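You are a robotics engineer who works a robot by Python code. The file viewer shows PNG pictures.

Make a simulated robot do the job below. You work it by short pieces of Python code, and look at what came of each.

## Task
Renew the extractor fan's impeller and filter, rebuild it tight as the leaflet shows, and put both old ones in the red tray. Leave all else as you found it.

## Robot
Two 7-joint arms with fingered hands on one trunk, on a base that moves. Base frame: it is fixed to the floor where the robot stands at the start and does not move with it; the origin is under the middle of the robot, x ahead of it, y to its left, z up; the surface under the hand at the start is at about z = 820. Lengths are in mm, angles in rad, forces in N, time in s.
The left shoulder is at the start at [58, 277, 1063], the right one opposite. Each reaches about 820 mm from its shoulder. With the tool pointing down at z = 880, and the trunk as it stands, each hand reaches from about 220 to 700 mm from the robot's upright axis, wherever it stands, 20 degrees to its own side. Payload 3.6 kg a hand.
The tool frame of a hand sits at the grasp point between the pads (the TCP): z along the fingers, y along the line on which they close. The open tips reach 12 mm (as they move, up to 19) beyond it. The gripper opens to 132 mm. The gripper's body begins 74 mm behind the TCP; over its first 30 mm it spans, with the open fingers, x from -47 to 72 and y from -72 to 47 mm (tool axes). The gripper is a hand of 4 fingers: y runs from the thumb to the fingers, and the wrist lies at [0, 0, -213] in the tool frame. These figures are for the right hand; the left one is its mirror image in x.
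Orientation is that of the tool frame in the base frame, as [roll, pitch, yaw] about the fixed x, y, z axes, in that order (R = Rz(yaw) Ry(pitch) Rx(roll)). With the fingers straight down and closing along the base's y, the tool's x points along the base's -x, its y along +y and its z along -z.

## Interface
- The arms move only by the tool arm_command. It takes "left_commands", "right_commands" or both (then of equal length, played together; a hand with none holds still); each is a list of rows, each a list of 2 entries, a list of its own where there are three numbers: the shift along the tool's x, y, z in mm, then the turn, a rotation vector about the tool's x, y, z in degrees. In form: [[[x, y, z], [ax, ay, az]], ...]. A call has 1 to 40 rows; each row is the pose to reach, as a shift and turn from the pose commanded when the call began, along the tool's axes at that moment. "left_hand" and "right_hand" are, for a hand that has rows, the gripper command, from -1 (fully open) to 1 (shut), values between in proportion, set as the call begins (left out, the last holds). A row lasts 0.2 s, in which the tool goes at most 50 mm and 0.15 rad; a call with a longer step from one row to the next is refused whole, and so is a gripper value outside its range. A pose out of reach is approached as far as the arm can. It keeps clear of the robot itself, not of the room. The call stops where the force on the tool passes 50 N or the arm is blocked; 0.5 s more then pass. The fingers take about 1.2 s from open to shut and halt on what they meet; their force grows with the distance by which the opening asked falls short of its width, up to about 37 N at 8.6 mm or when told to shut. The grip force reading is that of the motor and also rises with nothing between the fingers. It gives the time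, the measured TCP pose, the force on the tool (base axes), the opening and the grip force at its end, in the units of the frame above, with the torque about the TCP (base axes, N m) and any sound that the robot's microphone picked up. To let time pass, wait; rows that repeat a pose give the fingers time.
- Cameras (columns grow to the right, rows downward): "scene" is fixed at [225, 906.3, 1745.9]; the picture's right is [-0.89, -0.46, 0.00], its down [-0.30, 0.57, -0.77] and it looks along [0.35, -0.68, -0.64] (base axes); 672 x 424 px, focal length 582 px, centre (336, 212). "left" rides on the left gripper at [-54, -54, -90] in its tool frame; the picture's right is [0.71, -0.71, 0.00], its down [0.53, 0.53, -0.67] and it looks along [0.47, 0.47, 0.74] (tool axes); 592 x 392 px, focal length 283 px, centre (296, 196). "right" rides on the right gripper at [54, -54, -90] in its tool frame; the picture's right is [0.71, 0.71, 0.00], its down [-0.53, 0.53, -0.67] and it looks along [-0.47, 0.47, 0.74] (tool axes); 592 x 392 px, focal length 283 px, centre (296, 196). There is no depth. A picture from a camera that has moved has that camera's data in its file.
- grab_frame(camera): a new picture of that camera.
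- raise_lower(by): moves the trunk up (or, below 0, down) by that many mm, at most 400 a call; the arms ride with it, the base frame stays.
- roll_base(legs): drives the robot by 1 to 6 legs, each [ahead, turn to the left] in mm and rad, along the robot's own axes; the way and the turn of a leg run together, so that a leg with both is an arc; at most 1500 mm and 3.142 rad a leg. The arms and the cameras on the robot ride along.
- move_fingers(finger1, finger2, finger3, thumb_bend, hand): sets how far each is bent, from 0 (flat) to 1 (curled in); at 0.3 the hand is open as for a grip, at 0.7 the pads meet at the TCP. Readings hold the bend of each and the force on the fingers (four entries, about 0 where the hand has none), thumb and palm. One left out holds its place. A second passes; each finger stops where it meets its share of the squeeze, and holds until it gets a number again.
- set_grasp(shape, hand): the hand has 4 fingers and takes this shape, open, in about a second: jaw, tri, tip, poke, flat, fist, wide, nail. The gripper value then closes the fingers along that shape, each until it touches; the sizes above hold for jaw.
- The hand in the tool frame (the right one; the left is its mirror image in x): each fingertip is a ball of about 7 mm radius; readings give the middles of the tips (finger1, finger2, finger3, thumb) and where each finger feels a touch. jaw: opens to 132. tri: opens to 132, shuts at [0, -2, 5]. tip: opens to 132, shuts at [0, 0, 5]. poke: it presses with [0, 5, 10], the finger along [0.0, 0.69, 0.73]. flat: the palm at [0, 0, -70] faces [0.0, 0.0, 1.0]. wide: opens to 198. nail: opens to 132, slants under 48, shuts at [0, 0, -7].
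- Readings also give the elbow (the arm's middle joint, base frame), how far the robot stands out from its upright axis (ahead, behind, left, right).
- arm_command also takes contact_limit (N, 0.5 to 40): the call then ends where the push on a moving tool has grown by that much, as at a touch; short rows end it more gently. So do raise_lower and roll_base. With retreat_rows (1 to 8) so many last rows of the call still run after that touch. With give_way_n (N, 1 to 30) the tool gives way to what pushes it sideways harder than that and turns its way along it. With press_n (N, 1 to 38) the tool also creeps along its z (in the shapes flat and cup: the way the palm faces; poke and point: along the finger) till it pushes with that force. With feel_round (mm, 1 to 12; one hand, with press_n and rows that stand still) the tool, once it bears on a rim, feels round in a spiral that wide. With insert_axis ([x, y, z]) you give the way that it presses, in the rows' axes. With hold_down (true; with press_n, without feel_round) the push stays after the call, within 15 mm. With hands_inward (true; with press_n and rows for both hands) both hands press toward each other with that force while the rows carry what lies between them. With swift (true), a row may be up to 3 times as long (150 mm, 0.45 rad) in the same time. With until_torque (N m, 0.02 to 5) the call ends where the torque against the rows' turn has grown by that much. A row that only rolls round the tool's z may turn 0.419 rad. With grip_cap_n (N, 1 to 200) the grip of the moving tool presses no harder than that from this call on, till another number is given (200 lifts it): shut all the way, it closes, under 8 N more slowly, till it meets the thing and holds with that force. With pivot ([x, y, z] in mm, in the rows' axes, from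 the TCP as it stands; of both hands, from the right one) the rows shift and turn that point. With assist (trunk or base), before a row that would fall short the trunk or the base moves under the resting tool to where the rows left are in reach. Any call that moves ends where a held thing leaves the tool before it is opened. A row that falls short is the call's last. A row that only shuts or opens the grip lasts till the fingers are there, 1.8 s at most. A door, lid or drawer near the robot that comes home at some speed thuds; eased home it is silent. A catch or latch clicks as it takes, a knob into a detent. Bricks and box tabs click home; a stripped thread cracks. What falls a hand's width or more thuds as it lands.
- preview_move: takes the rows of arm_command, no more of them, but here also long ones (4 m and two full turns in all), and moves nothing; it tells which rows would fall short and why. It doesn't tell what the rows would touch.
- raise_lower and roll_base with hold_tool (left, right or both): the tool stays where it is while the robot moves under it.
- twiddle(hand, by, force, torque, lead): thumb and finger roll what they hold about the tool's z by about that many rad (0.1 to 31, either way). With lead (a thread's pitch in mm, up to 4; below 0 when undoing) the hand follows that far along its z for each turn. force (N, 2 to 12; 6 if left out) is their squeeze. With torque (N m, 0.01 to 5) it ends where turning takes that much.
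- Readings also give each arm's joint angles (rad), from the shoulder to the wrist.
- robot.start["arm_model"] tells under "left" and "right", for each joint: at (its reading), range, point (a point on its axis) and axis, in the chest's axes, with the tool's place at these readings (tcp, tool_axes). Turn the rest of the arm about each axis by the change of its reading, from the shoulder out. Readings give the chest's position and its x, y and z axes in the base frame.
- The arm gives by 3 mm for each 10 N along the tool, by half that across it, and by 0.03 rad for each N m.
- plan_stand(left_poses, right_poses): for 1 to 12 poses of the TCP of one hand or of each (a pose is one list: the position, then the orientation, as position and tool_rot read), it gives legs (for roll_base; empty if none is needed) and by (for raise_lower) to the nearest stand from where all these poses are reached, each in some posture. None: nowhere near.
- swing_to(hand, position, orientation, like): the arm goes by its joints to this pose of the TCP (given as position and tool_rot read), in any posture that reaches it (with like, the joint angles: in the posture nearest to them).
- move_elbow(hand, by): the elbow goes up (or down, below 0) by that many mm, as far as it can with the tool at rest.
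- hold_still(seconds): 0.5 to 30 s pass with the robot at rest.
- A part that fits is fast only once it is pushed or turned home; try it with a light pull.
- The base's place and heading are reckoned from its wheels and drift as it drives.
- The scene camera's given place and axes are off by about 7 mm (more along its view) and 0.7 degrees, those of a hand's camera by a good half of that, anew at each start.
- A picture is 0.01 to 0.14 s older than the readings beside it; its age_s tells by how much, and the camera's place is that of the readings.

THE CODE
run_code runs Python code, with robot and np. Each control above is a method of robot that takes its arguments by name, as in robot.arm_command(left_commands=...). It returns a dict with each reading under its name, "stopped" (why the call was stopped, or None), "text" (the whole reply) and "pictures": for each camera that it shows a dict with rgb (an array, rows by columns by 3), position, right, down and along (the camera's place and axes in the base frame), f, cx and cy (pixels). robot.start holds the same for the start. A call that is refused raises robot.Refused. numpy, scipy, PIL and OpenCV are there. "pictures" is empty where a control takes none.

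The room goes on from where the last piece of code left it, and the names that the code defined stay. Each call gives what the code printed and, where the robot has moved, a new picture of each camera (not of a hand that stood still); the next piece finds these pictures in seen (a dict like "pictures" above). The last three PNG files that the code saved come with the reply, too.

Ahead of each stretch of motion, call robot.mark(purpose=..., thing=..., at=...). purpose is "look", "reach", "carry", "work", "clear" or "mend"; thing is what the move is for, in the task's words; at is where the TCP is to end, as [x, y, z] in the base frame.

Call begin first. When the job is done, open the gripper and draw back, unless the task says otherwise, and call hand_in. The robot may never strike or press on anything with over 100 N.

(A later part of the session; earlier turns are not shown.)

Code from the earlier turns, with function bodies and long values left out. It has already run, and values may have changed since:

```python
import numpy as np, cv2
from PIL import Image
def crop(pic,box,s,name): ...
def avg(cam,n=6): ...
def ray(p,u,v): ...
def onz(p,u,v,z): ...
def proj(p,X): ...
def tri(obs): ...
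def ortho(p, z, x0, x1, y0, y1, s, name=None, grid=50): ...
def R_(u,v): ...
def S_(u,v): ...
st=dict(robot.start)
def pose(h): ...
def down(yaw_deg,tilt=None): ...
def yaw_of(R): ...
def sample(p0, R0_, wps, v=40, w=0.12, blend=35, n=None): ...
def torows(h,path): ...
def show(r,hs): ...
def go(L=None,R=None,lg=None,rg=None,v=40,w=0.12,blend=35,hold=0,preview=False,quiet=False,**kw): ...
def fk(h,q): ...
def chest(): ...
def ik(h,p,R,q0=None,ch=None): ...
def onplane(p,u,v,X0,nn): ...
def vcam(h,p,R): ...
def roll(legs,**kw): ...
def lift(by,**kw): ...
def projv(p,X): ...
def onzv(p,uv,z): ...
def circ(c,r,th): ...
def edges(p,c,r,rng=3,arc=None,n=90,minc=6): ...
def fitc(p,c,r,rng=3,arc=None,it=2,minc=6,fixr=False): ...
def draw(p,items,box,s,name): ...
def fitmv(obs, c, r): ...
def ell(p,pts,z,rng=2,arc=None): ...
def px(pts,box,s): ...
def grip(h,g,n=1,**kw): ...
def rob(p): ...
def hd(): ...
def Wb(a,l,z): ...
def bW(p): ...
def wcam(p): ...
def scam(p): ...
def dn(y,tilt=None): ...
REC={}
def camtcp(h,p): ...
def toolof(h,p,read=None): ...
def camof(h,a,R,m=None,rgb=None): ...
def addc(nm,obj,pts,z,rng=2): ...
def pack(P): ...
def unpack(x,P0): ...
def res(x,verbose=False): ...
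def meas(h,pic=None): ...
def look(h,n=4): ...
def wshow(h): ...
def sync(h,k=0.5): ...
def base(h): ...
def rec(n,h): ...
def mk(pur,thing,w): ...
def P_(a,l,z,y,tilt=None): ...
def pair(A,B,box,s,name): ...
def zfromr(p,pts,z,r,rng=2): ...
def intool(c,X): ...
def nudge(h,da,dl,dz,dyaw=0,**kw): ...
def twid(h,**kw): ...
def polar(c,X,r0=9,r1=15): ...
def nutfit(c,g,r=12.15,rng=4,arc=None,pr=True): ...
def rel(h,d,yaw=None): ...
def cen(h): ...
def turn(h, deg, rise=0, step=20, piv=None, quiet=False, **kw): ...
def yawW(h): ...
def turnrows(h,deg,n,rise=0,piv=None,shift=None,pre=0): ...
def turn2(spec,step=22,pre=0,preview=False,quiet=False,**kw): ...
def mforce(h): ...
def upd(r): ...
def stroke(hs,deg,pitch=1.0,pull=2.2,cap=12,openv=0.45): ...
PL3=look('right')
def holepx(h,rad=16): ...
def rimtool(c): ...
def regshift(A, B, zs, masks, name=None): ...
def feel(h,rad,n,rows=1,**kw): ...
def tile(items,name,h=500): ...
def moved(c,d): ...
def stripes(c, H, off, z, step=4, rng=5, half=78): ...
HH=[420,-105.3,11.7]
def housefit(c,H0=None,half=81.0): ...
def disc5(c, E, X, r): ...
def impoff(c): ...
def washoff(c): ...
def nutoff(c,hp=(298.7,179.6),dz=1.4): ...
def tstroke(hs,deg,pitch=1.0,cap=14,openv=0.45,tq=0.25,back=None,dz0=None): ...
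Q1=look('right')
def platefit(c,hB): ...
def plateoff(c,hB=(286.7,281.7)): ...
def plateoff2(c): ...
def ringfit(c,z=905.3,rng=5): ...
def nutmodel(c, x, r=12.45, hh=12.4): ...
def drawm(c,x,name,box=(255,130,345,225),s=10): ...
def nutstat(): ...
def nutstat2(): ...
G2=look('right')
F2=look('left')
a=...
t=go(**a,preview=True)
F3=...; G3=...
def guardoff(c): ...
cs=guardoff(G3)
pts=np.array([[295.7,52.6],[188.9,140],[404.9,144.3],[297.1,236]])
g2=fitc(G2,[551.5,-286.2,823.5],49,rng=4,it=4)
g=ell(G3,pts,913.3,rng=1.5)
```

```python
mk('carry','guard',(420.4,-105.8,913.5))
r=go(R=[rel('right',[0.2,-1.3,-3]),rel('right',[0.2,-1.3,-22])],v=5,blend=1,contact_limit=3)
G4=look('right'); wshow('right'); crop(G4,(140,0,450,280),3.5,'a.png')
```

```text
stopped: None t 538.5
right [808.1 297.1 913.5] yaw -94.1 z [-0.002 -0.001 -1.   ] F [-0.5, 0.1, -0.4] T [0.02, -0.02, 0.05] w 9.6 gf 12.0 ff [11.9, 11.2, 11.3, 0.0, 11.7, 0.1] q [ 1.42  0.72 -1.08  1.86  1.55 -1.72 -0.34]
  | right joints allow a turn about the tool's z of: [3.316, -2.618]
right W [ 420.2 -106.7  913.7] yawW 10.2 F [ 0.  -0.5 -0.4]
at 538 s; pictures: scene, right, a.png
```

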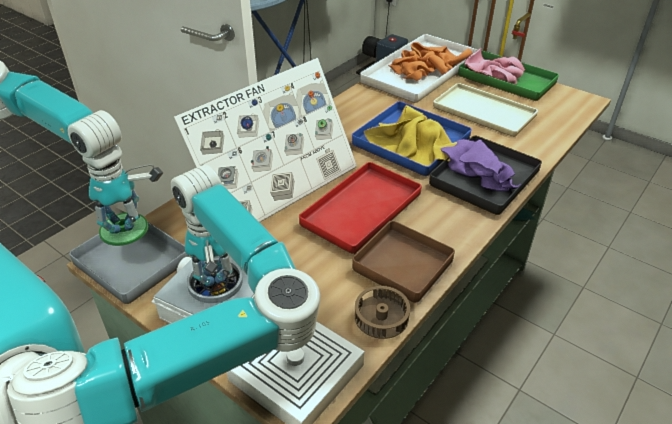

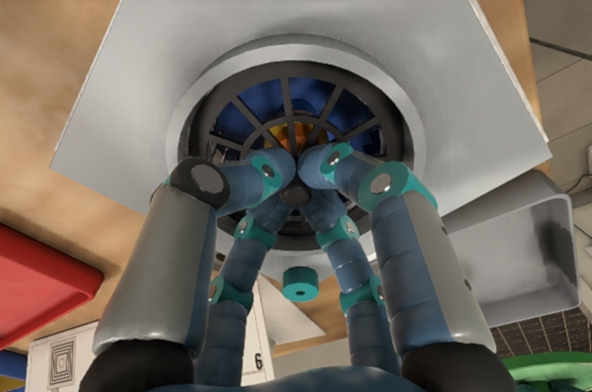

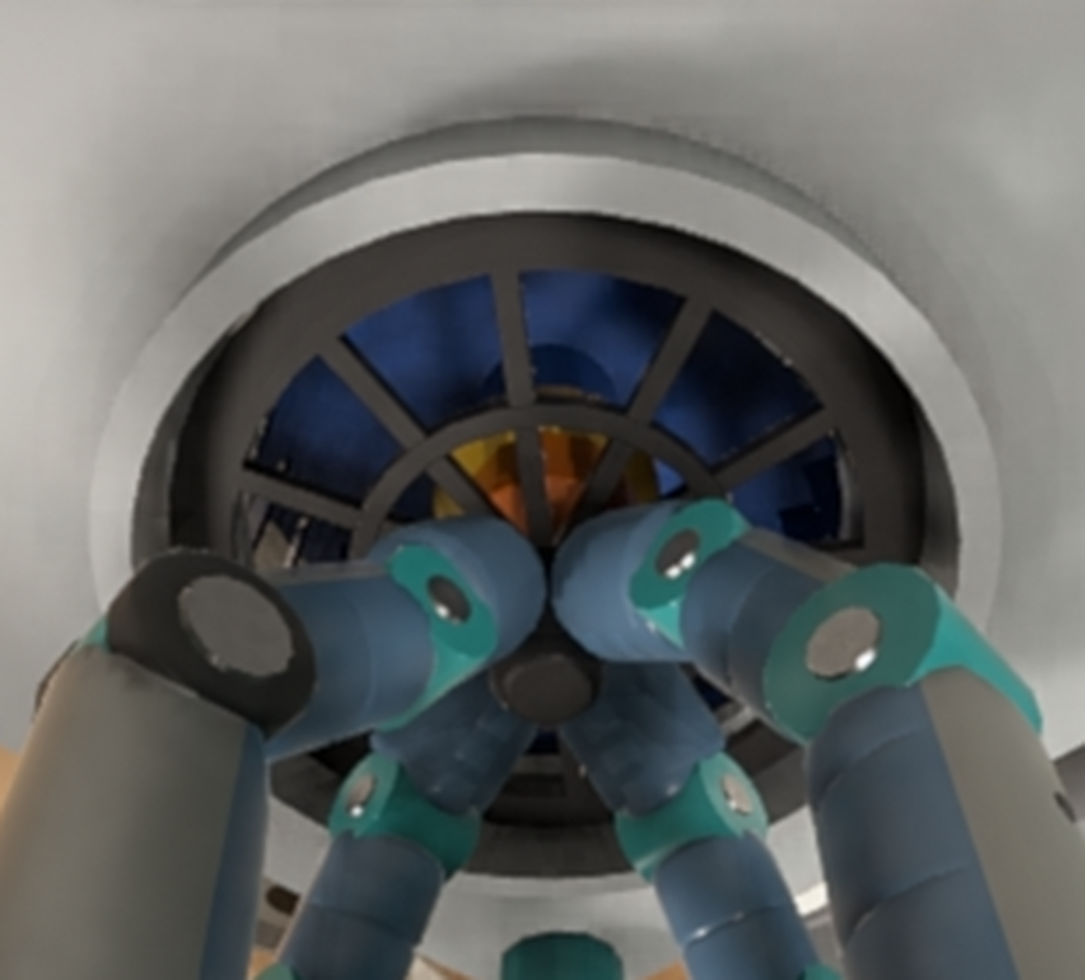

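```python
r=nudge('right',0,0.3,-3.5,v=3,contact_limit=2.5); wshow('right')
z=bW(meas('right')[0])[2]
if r.get('stopped') or mforce('right')[2]>1.2:
    mk('clear','guard',(420,-106,960))
    grip('right',0.45)
    go(R=[rel('right',[0,0,40])],v=25,quiet=True)
    G5=look('right'); crop(G5,(140,0,450,280),3.5,'a.png')
```

```text
stopped: stopped in row 3 (right hand): the force on the tool changed by as much as was asked; the commanded pose now lies on the row's line, as far along as the tool got t 539.6
right [808.6 297.1 910.5] yaw -94.1 z [-0.002 -0.002 -1.   ] F [-0.6, -1.0, 2.1] T [-0.01, 0.0, 0.05] w 9.0 gf 12.0 ff [10.8, 9.1, 13.1, 0.0, 8.4, 0.0] q [ 1.42  0.72 -1.08  1.86  1.54 -1.72 -0.33]
  | right joints allow a turn about the tool's z of: [3.316, -2.618]
  | stopped in row 3 (right hand): the force on the tool changed by as much as was asked; the commanded pose now lies on the row's line, as far along as the tool got
right W [ 419.2 -106.2  911.1] yawW 10.2 F [ 1.1 -0.3  2.1]
stopped: None t 541.0
right [807.4 297.  909.4] yaw -94.1 z [-0.002 -0.001 -1.   ] F [-0.2, 0.4, -0.2] T [0.0, 0.01, -0.01] w 36.7 gf 0.0 ff [0.0, 0.1, 0.1, 0.0, 0.0, 0.1] q [ 1.42  0.72 -1.08  1.86  1.54 -1.72 -0.34]
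  | right joints allow a turn about the tool's z of: [3.316, -2.618]
[[24.2, -0.6, 4.3], [1.0, 24.2, 5.2], [-25.5, 0.6, 5.5], [0.0, -25.7, 5.3]]
at 542 s; pictures: scene, right, a.png
```

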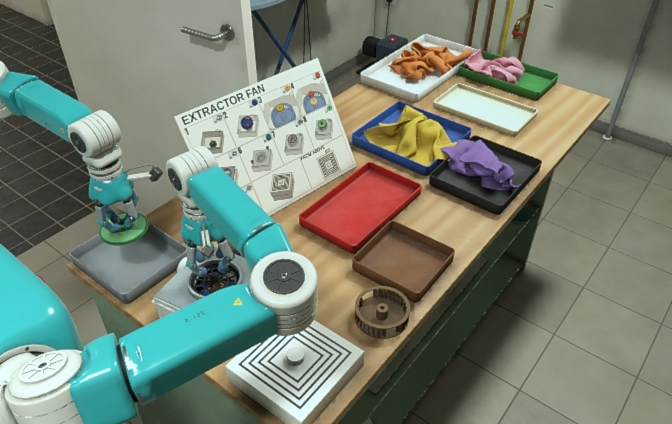

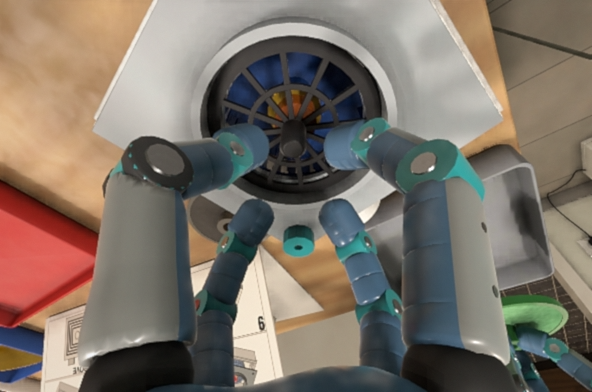

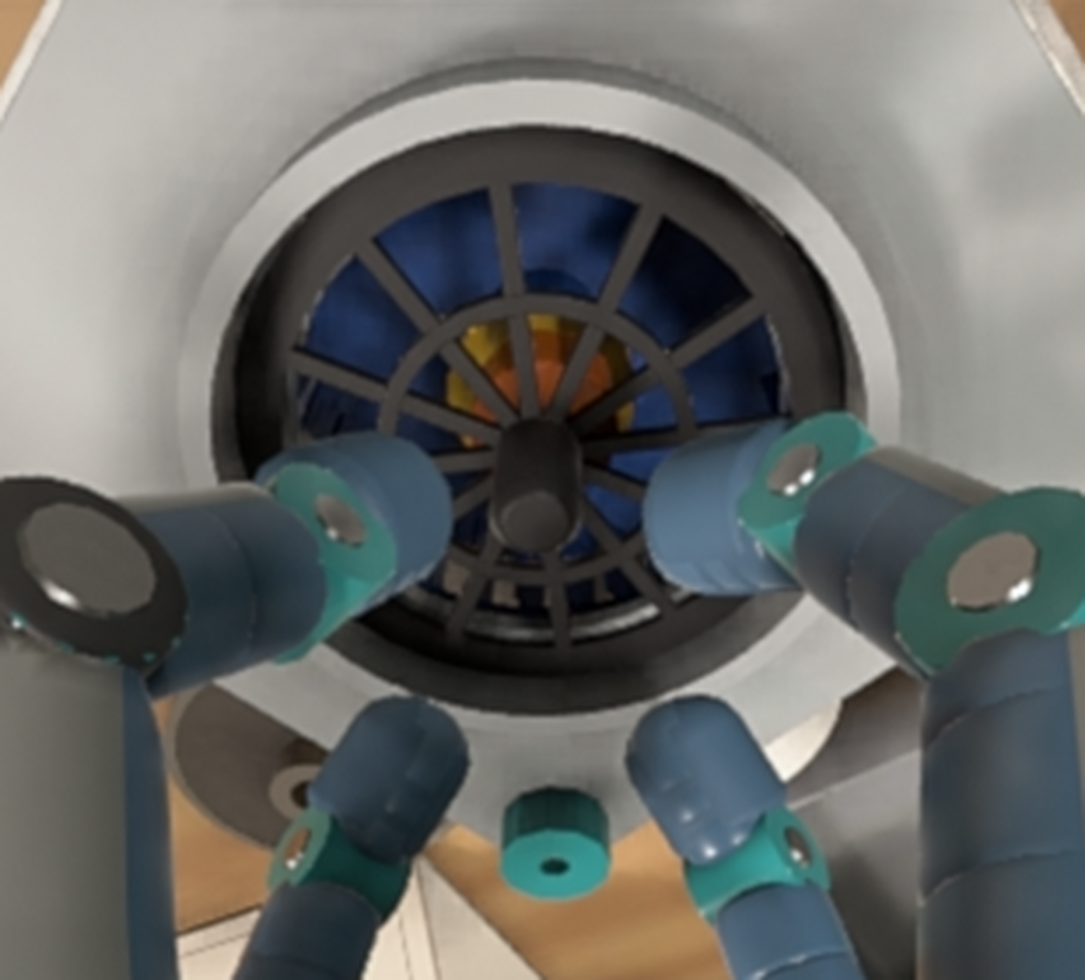

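```python
print(REC['cover_off'],REC['cover_on'])
mk('carry','new filter',(420,-106,942))
a=dict(L=[P_(405,10,958,15),P_(420,-106,956,20),P_(420,-106,942,20)],R=[P_(404,-325,952,3),P_(402.1,-335.9,935,2),P_(402.1,-335.9,908,2)],v=30,blend=20)
t=go(**a,preview=True)
if t.startswith('every'):
    r=go(**a,rg=0.15)
    C1=look('right');F4=look('left');wshow('right');wshow('left')
    crop(F4,(140,0,450,280),3.5,'a.png')
```

```text
(array([ 402.08743137, -335.89692365,  878.90152882]), np.float64(1.9503046871404877), 'right') (array([ 420.24118942, -112.38615094,  935.79673698]), np.float64(4.011736736409063), 'right')
every row is in reach
left fingertips at the last pose, as now bent (base frame): [[809.0, 283.0, 938.0], [823.0, 298.0, 937.0], [806.0, 311.0, 936.0], [795.0, 295.0, 936.0]]
right fingertips at the last pose, as now bent (base frame): [[596.0, 393.0, 902.0], [615.0, 365.0, 902.0], [586.0, 345.0, 902.0], [567.0, 375.0, 902.0]]
stopped: None t 544.8
left [807.8 296.4 942.4] yaw -84.4 z [ 0.008 -0.002 -1.   ] F [-0.2, -0.4, -0.1] T [0.0, 0.01, 0.0] w 21.2 gf 12.0 ff [7.8, 8.3, 9.3, 0.0, 7.4, 0.0] q [ 1.89  0.13 -1.36  1.14 -1.34  1.53  0.16]
right [593.5 369.3 906.6] yaw -102.0 z [ 0.006  0.002 -1.   ] F [0.4, 0.6, -0.4] T [0.01, 0.01, -0.01] w 56.4 gf 0.0 ff [0.0, 0.1, 0.0, 0.0, 0.1, 0.1] q [ 1.2   1.42 -1.03  2.06  1.67 -1.55 -0.68]
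  | left joints allow a turn about the tool's z of: [3.142, -2.793]
  | right joints allow a turn about the tool's z of: [3.665, -2.269]
right W [ 402.7 -333.1  907.4] yawW 2.2 F [-0.7  0.2 -0.4]
left W [ 419.5 -106.7  942. ] yawW 19.8 F [ 0.4 -0.1 -0.1]
at 545 s; pictures: scene, right, left, a.png
```

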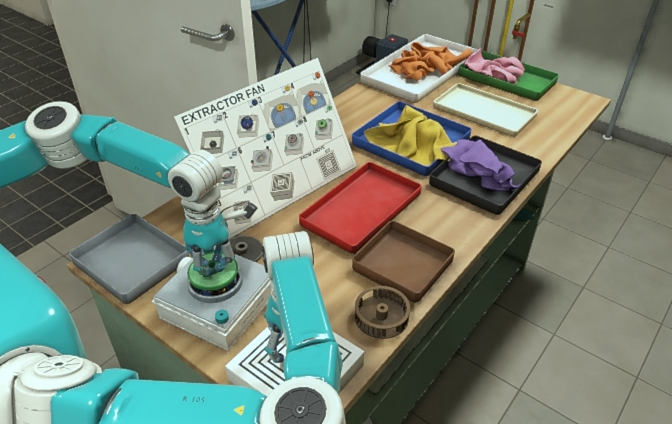

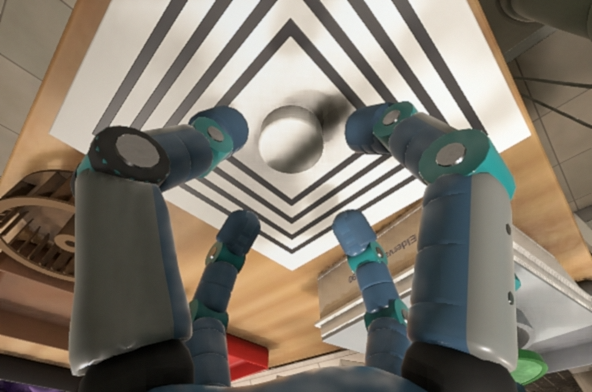

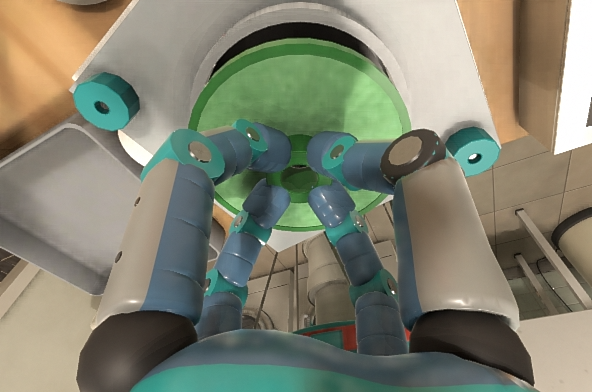

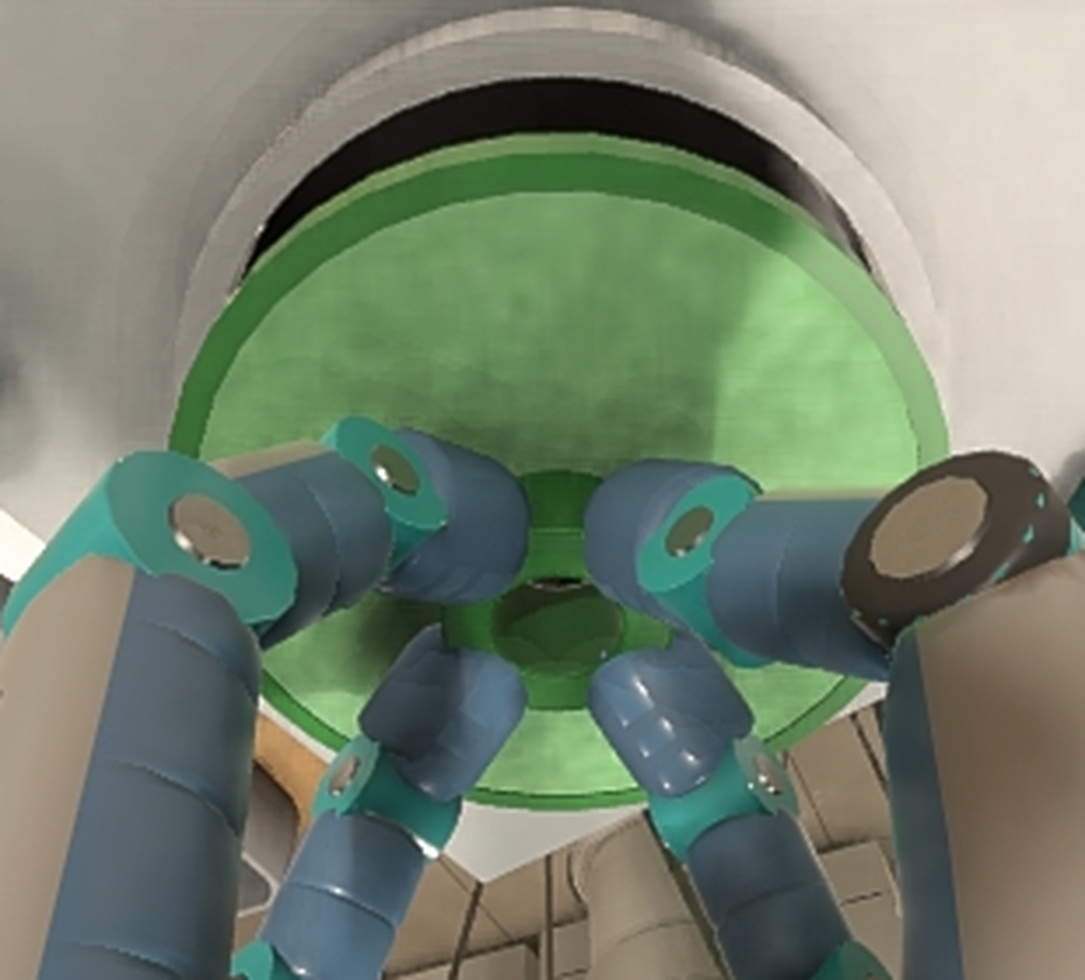

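```python
print(st['left_fingertips'],st['left_touch'])
def filtoff(c):
    t=c['tcp']
    f=fitc(c,[t[0],t[1],t[2]-17],43.5,rng=3,it=4); k=fitc(c,onz(c,299,179.5,t[2]-1.6),7.2,rng=2,it=3)
    o=fitc(c,[420.3,-105.5,903.5],54.7,rng=3,it=4); i=fitc(c,[420.3,-105.5,903.5],50,rng=2.5,it=4)
    nb=fitc(c,[473,-25.3,903],12.1,rng=4,it=3); na=fitc(c,[367.8,-186.5,903],12.1,rng=5,it=3)
    for n,x in zip('disc bore ring inner nB nA'.split(),(f,k,o,i,nb,na)): print(n,x[0].round(2),round(x[1],2),round(x[3],2))
    print('mid',((na[0]+nb[0])/2).round(2),'dist',np.linalg.norm(na[0]-nb[0]))
    return [x[:2] for x in(f,k,o,i,nb,na)]
cs=filtoff(F4); draw(F4,cs,(50,0,520,260),3,'a.png')
f2=fitc(F2,[356.8,167.7,828],43.5,rng=3,it=4); k2=fitc(F2,[356.6,167.6,843.5],7.2,rng=2.5,it=3); print(f2[:2],k2[:2],F2['tcp'])
Image.fromarray(np.hstack([np.array(Image.fromarray(c['rgb']).crop((230,110,370,240)).resize((700,650),Image.LANCZOS)) for c in(F3,F4)])).save('b.png')
```

```text
[[-13.6, 0.0, 3.9], [0.2, 14.6, 3.2], [15.0, -1.2, 4.3], [-0.1, -12.7, 4.0]] [[-13.4, -1.0, 7.0], [0.1, 13.1, 7.9], [12.9, -0.4, 8.3], [-0.8, -12.4, 3.7]]
disc [ 419.34 -104.86  925.02] 43.46 0.28
bore [ 418.57 -106.31  940.42] 7.7 0.19
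ring [ 420.39 -105.89  903.5 ] 54.56 0.45
inner [ 419.03 -106.77  903.5 ] 49.36 0.14
nB [471.76 -26.1  903.  ] 12.32 0.12
nA [ 364.37 -186.87  903.  ] 11.96 0.15
mid [ 418.07 -106.48  903.  ] dist 193.33796963098928
(array([355.31169564, 168.31957861, 828.        ]), np.float64(45.372903295378066)) (array([356.92216798, 166.78864419, 843.5       ]), np.float64(7.575763793712784)) [356.85231246 168.06733509 845.06840966]
at 545 s; pictures: a.png, b.png
```

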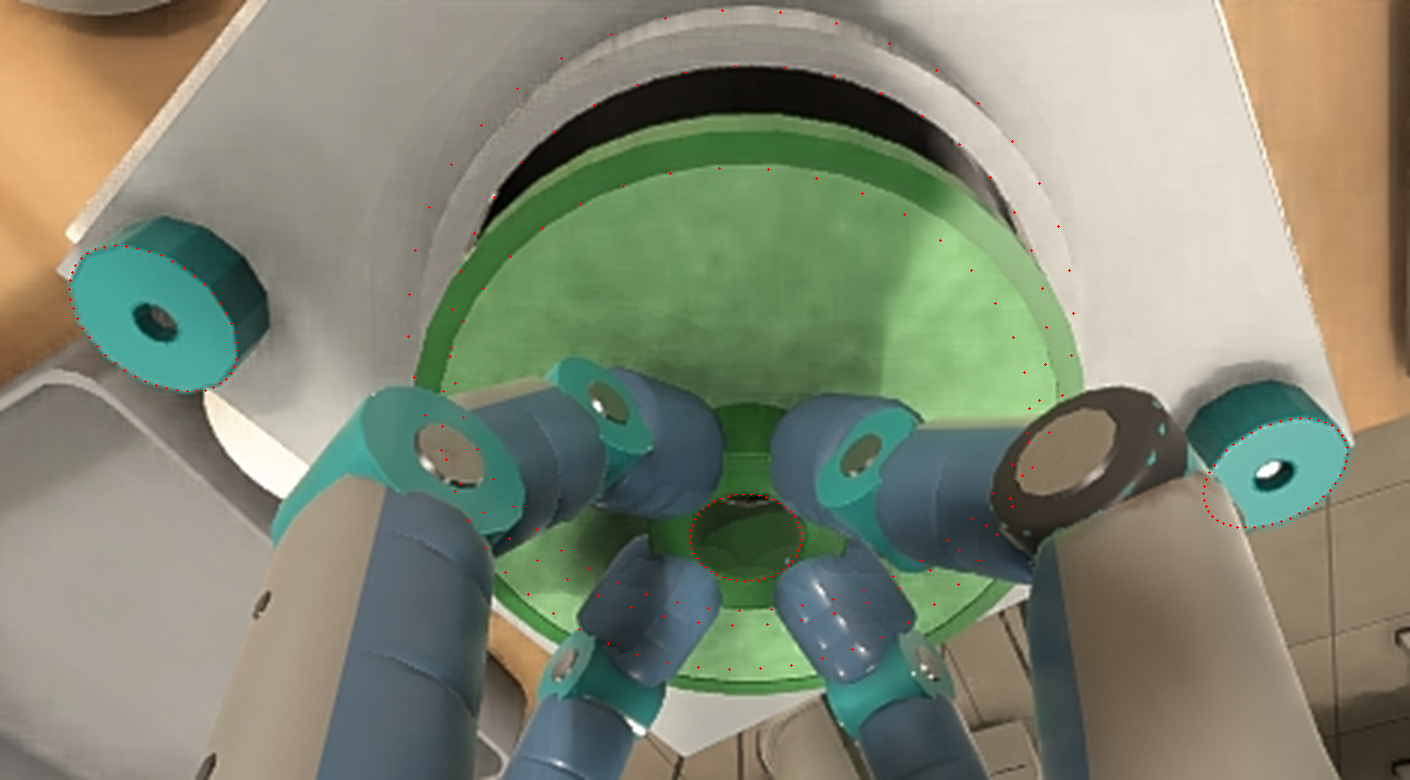

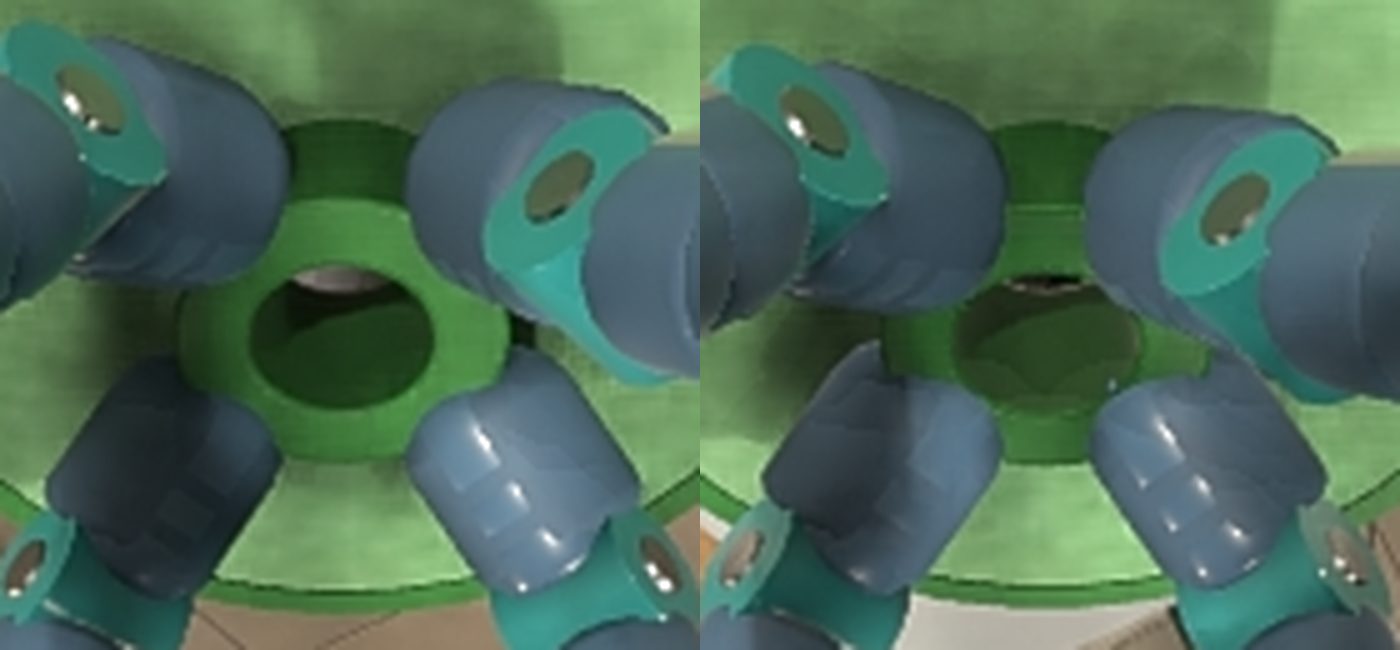

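```python
mk('carry','new filter',(419.5,-106.7,915))
r=nudge('left',0,0,-30,v=6,contact_limit=3)
F5=look('left'); wshow('left'); crop(F5,(140,0,450,280),3.5,'a.png')
```

```text
stopped: stopped in row 6 (left hand): the force on the tool changed by as much as was asked; the commanded pose now lies on the row's line, as far along as the tool got t 546.6
left [806.5 296.9 921.4] yaw -84.4 z [ 0.008 -0.    -1.   ] F [-0.5, 0.4, 1.1] T [0.04, 0.01, -0.02] w 21.2 gf 12.3 ff [7.7, 7.8, 9.6, 0.1, 7.8, 0.0] q [ 1.86  0.12 -1.39  1.15 -1.36  1.5   0.16]
  | left joints allow a turn about the tool's z of: [3.142, -2.793]
  | stopped in row 6 (left hand): the force on the tool changed by as much as was asked; the commanded pose now lies on the row's line, as far along as the tool got
left W [ 419.7 -108.2  921.4] yawW 19.7 F [-0.3 -0.6  1.1]
at 547 s; pictures: scene, left, a.png
```

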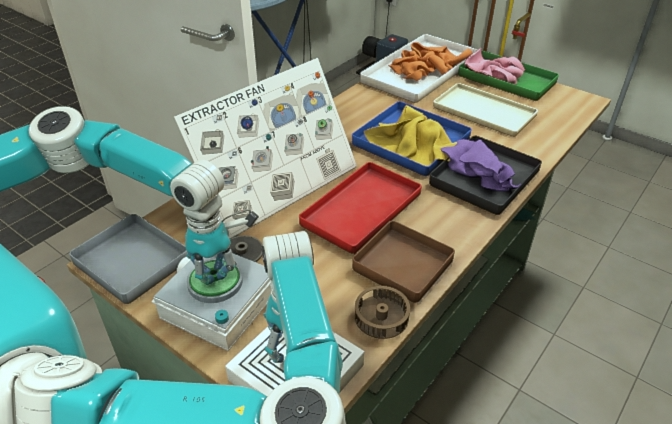

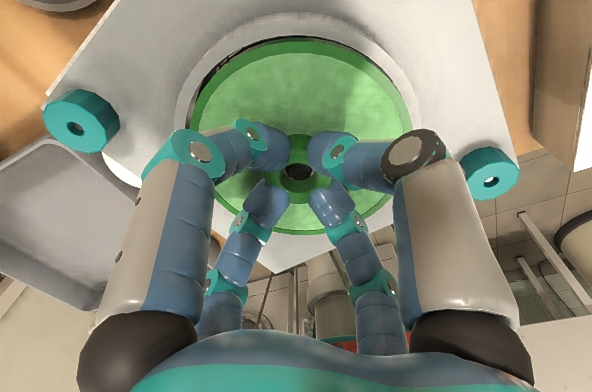

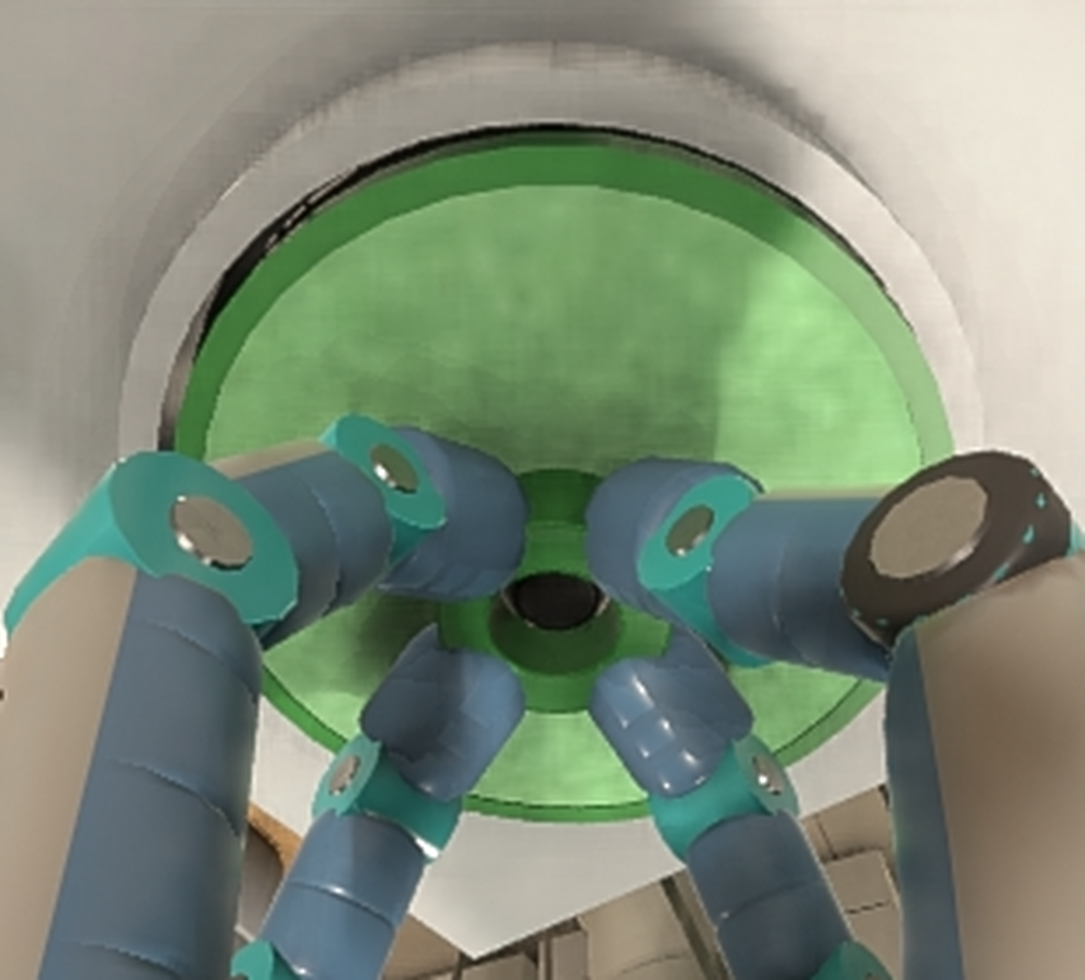

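```python
r=go(L=[rel('left',[0.6,1.5,0.6]),rel('left',[0.6,1.5,-8])],v=3,blend=0.5,contact_limit=3)
F6=look('left'); wshow('left'); crop(F6,(140,0,450,280),3.5,'a.png')
```

```text
stopped: None t 547.8
left [809.1 295.2 913.5] yaw -84.4 z [ 0.008 -0.002 -1.   ] F [-3.1, 1.4, 0.0] T [-0.04, 0.03, 0.0] w 21.2 gf 12.1 ff [7.8, 7.9, 9.1, 0.0, 8.3, 0.0] q [ 1.85  0.12 -1.4   1.16 -1.37  1.49  0.17]
  | left joints allow a turn about the tool's z of: [3.142, -2.793]
left W [ 420.5 -105.7  913.6] yawW 19.7 F [-0.6 -3.3  0. ]
at 548 s; pictures: scene, left, a.png
```

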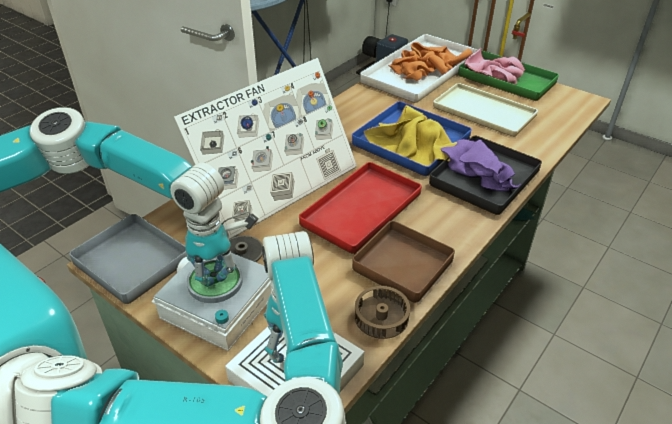

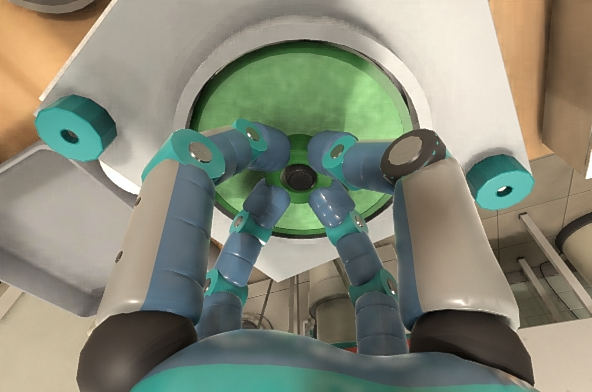

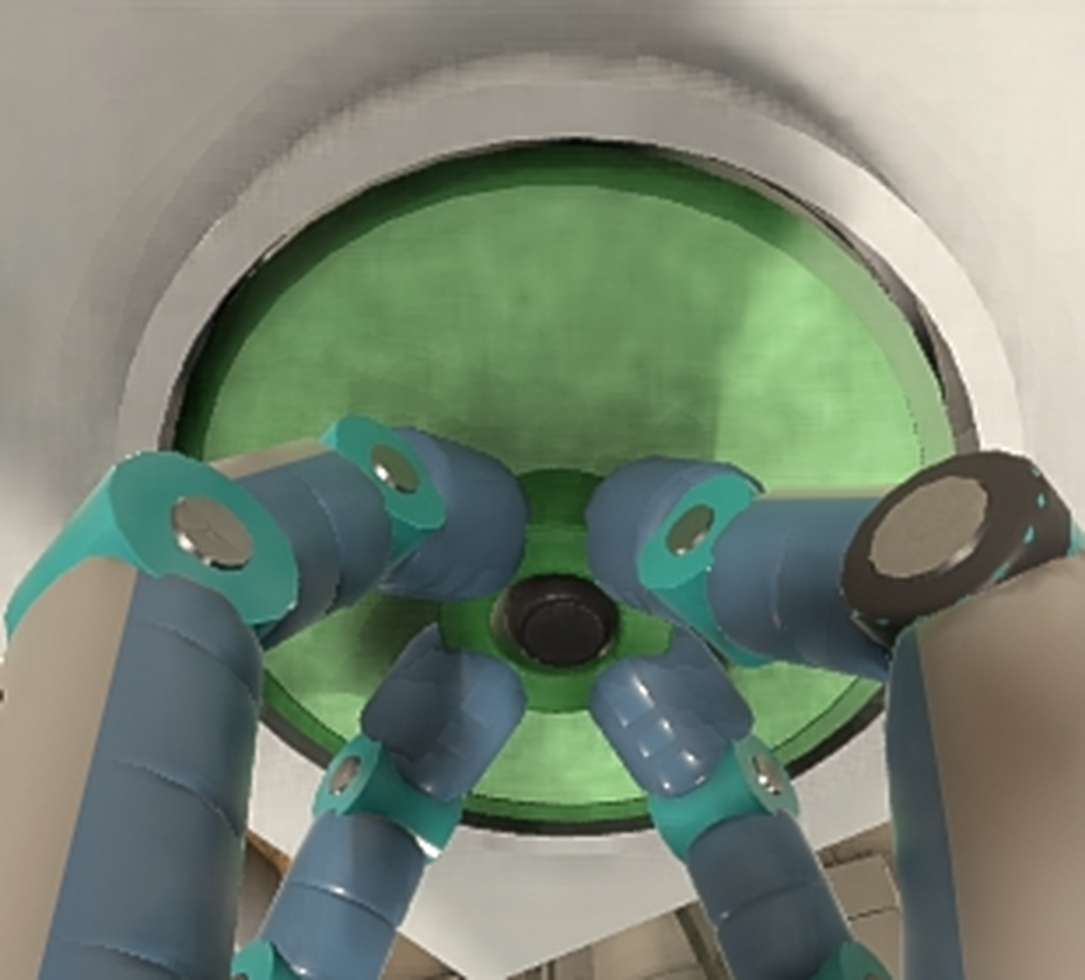

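```python
r=nudge('left',-0.2,-0.8,-3,v=3,contact_limit=3.5); wshow('left')
F7=look('left')
mk('clear','new filter',(420,-106,955))
grip('left',0.3)
go(L=[rel('left',[0,0,42])],v=25,quiet=True)
F8=look('left'); wshow('left')
Image.fromarray(np.hstack([np.array(Image.fromarray(c['rgb']).crop((140,0,450,280)).resize((930,840),Image.LANCZOS)) for c in(F7,F8)])).save('a.png')
```

```text
stopped: stopped in row 3 (left hand): the force on the tool changed by as much as was asked; the commanded pose now lies on the row's line, as far along as the tool got t 549.2
left [809.7 296.  912.6] yaw -84.4 z [ 0.008 -0.004 -1.   ] F [-1.3, -0.7, 3.7] T [0.0, -0.05, -0.02] w 20.1 gf 11.9 ff [9.3, 9.2, 9.4, 0.0, 9.0, 0.0] q [ 1.85  0.12 -1.4   1.16 -1.37  1.49  0.17]
  | left joints allow a turn about the tool's z of: [3.142, -2.793]
  | stopped in row 3 (left hand): the force on the tool changed by as much as was asked; the commanded pose now lies on the row's line, as far along as the tool got
left W [ 420.  -105.4  912.5] yawW 19.7 F [ 1.  -1.1  3.7]
stopped: None t 550.7
left [810.  296.1 911.4] yaw -84.4 z [ 0.008 -0.002 -1.   ] F [-0.2, 0.7, 0.1] T [0.0, 0.0, 0.01] w 47.6 gf 0.1 ff [0.2, 0.0, 0.0, 0.0, 0.0, 0.0] q [ 1.85  0.12 -1.4   1.16 -1.37  1.49  0.17]
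  | left joints allow a turn about the tool's z of: [3.142, -2.793]
[[-29.4, 0.2, 6.1], [0.1, 29.2, 4.4], [30.1, 0.3, 5.4], [0.0, -29.9, 4.9]]
left W [ 420.2 -105.6  952.9] yawW 19.8 F [-0.   0.4  0. ]
at 552 s; pictures: scene, left, a.png
```

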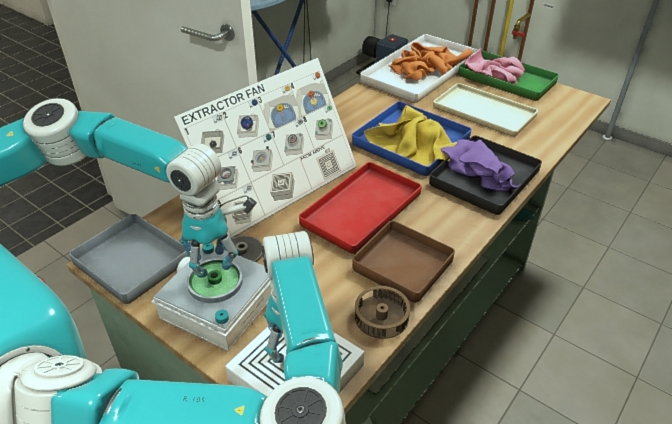

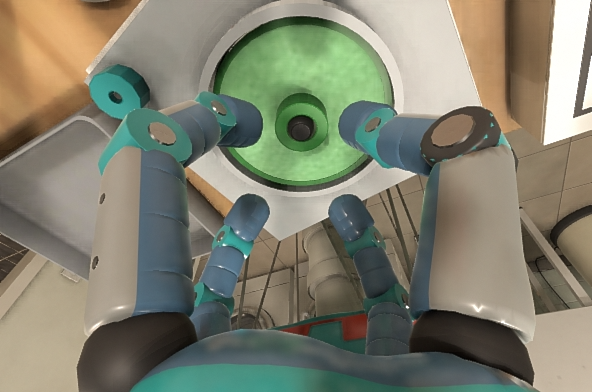

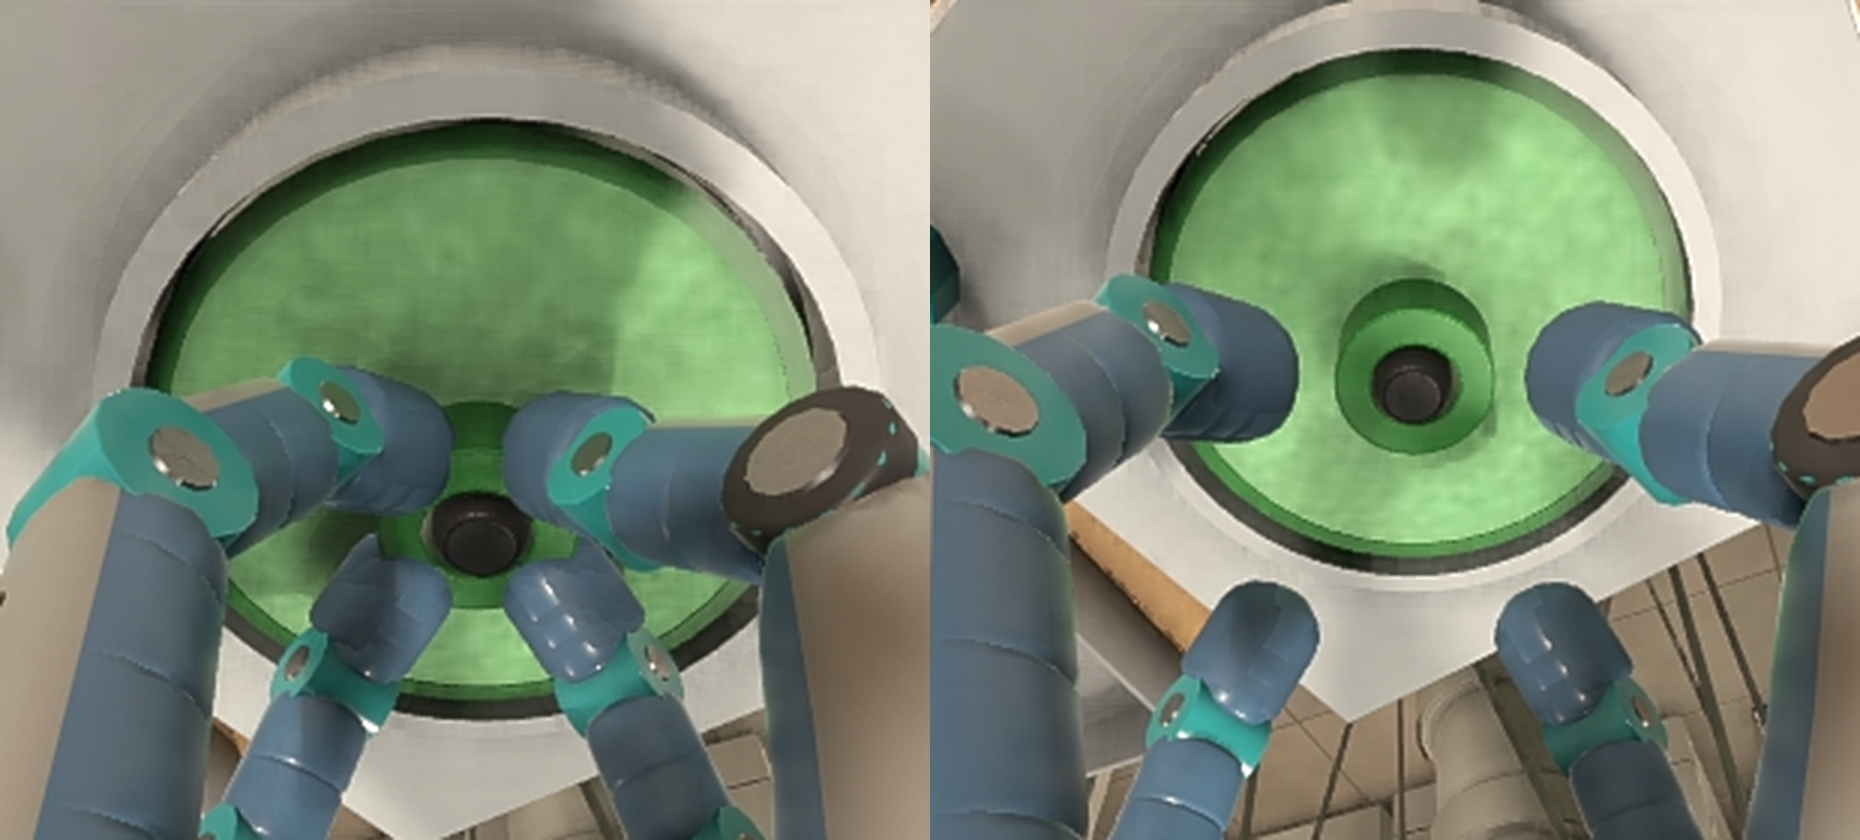

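```python
print(HH, REC['oldfilter'])
kn=fitc(C1,onz(C1,290.5,146,877.5),16,rng=4,it=3); print('knob',kn[0],kn[1],kn[3])
for z in(864,866,868):
    P=np.array([onz(C1,50,135,z),onz(C1,530,137,z),onz(C1,292,271,z)]); print(z,P.round(1).tolist(),'ctr',((P[0]+P[1])/2).round(1),'diag',np.linalg.norm(P[0]-P[1]).round(1),np.degrees(np.arctan2(*(P[2]-P[0])[1::-1])),np.degrees(np.arctan2(*(P[2]-P[1])[1::-1])))
draw(C1,[kn[:2]],(30,0,560,290),2.5,'a.png')
t=go(L=[P_(545,-30,950,42),P_(559.6,-24.7,920,45),P_(559.6,-24.7,868,45),P_(559.6,-24.7,840,45)],preview=True)
```

```text
[420, -105.3, 11.7] (array([559.62067424, -24.66696068, 839.74108726]), np.float64(44.75382392805349), 'left')
knob [ 403.51695648 -334.76355695  877.5       ] 15.916825625106124 0.06520013208518272
864 [[497.0, -421.2, 864.0], [311.4, -246.3, 864.0], [491.1, -241.6, 864.0]] ctr [ 404.2 -333.8  864. ] diag 255.0 91.86580214367703 1.4956321655076612
866 [[494.8, -420.7, 866.0], [312.0, -248.5, 866.0], [489.0, -243.9, 866.0]] ctr [ 403.4 -334.6  866. ] diag 251.1 91.86580214367702 1.495632165507668
868 [[492.6, -420.2, 868.0], [312.6, -250.6, 868.0], [486.9, -246.1, 868.0]] ctr [ 402.6 -335.4  868. ] diag 247.3 91.86580214367703 1.4956321655076754
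every row is in reach
left fingertips at the last pose, as now bent (base frame): [[867.0, 115.0, 835.0], [878.0, 156.0, 834.0], [836.0, 166.0, 835.0], [826.0, 125.0, 835.0]]
at 552 s; pictures: scene, a.png
```

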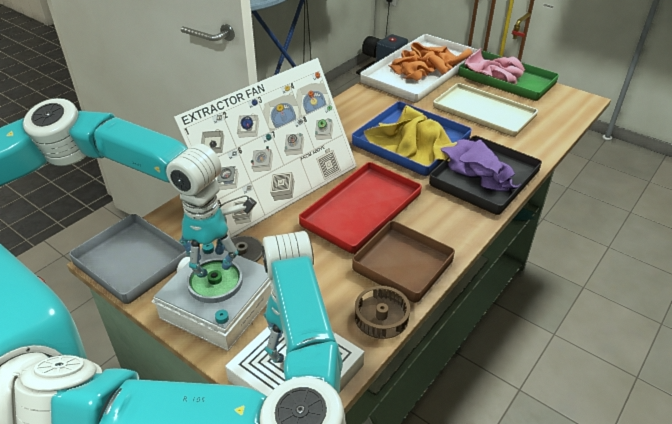

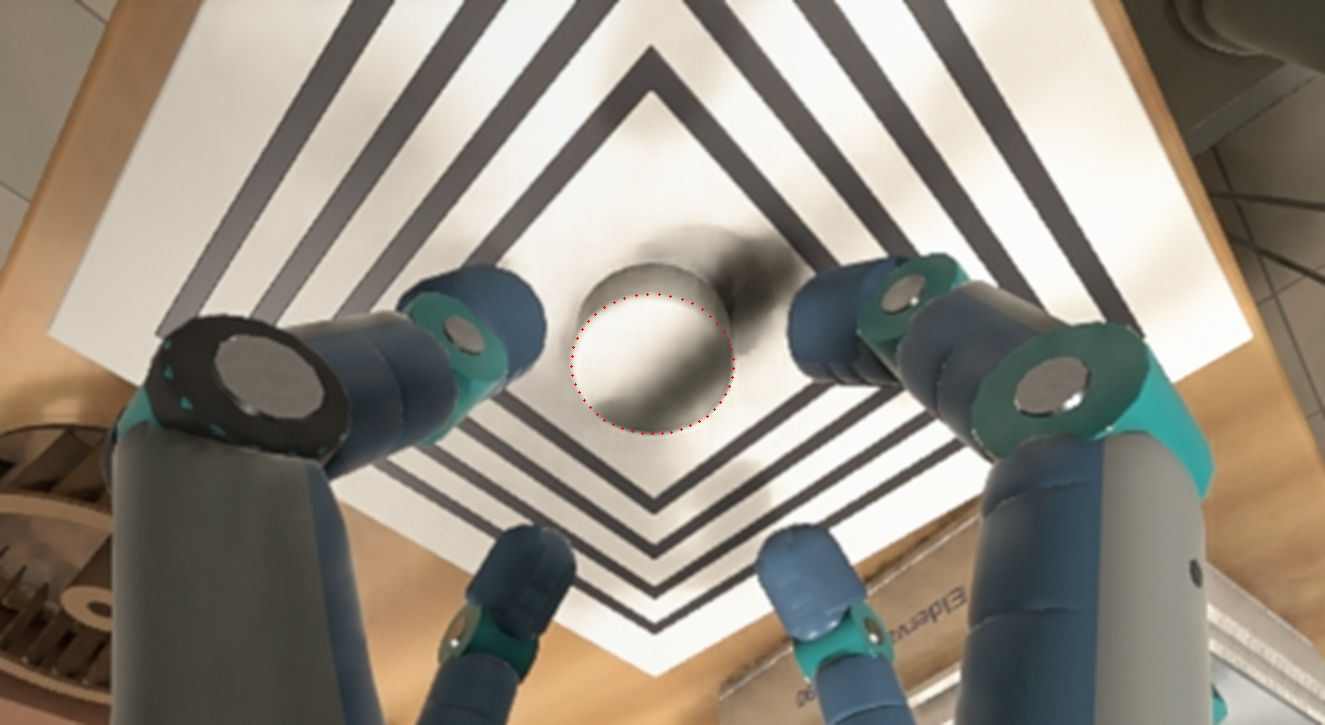

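```python
mk('reach','old filter and cover',(559.6,-24.7,866))
r=go(L=[P_(545,-30,950,42),P_(559.6,-24.7,920,45),P_(559.6,-24.7,866,45)],R=[P_(403,-336,879.5,1.8)],v=25,blend=20,lg=0.4)
C2=look('right');O1=look('left');wshow('right');wshow('left')
kn=fitc(C2,[403.4,-334.7,877.5],16,rng=4,it=3); print('knob',kn[0],kn[1],kn[3],intool(C2,kn[0]))
k=fitc(O1,[559.6,-24.7,838.5],13.7,rng=4,it=3); print('old',k[0],k[1],k[3])
draw(O1,[k[:2]],(180,10,420,220),4,'a.png');draw(C2,[kn[:2]],(180,70,420,280),4,'b.png')
```

```text
stopped: None t 554.7
left [851.2 139.8 865.3] yaw -59.3 z [-0.003  0.    -1.   ] F [-0.3, -0.3, -0.8] T [0.0, 0.01, -0.01] w 40.1 gf 0.1 ff [0.0, 0.1, 0.1, 0.0, 0.1, 0.0] q [ 1.73  0.06 -1.46  0.55 -1.39  1.48  0.03]
right [591.7 368.  878.8] yaw -102.0 z [ 0.006  0.002 -1.   ] F [0.5, 0.8, 0.7] T [-0.01, 0.02, 0.01] w 56.4 gf 0.1 ff [0.0, 0.1, 0.0, 0.0, 0.0, 0.0] q [ 1.15  1.4  -1.05  2.06  1.61 -1.51 -0.68]
  | left joints allow a turn about the tool's z of: [2.967, -2.967]
  | right joints allow a turn about the tool's z of: [3.665, -2.269]
right W [ 404.4 -334.3  879.6] yawW 2.2 F [-0.9  0.3  0.7]
left W [560.4 -26.1 865.6] yawW 44.9 F [ 0.4 -0.2 -0.8]
knob [ 404.33461406 -334.72993479  877.5       ] 16.07834914712309 0.12964869668210532 [ 0.09550907 -0.47543205  2.07284896]
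old [560.856891   -26.20532647 838.5       ] 13.772425104701933 0.06111981213669182
at 555 s; pictures: scene, right, left, a.png, b.png
```

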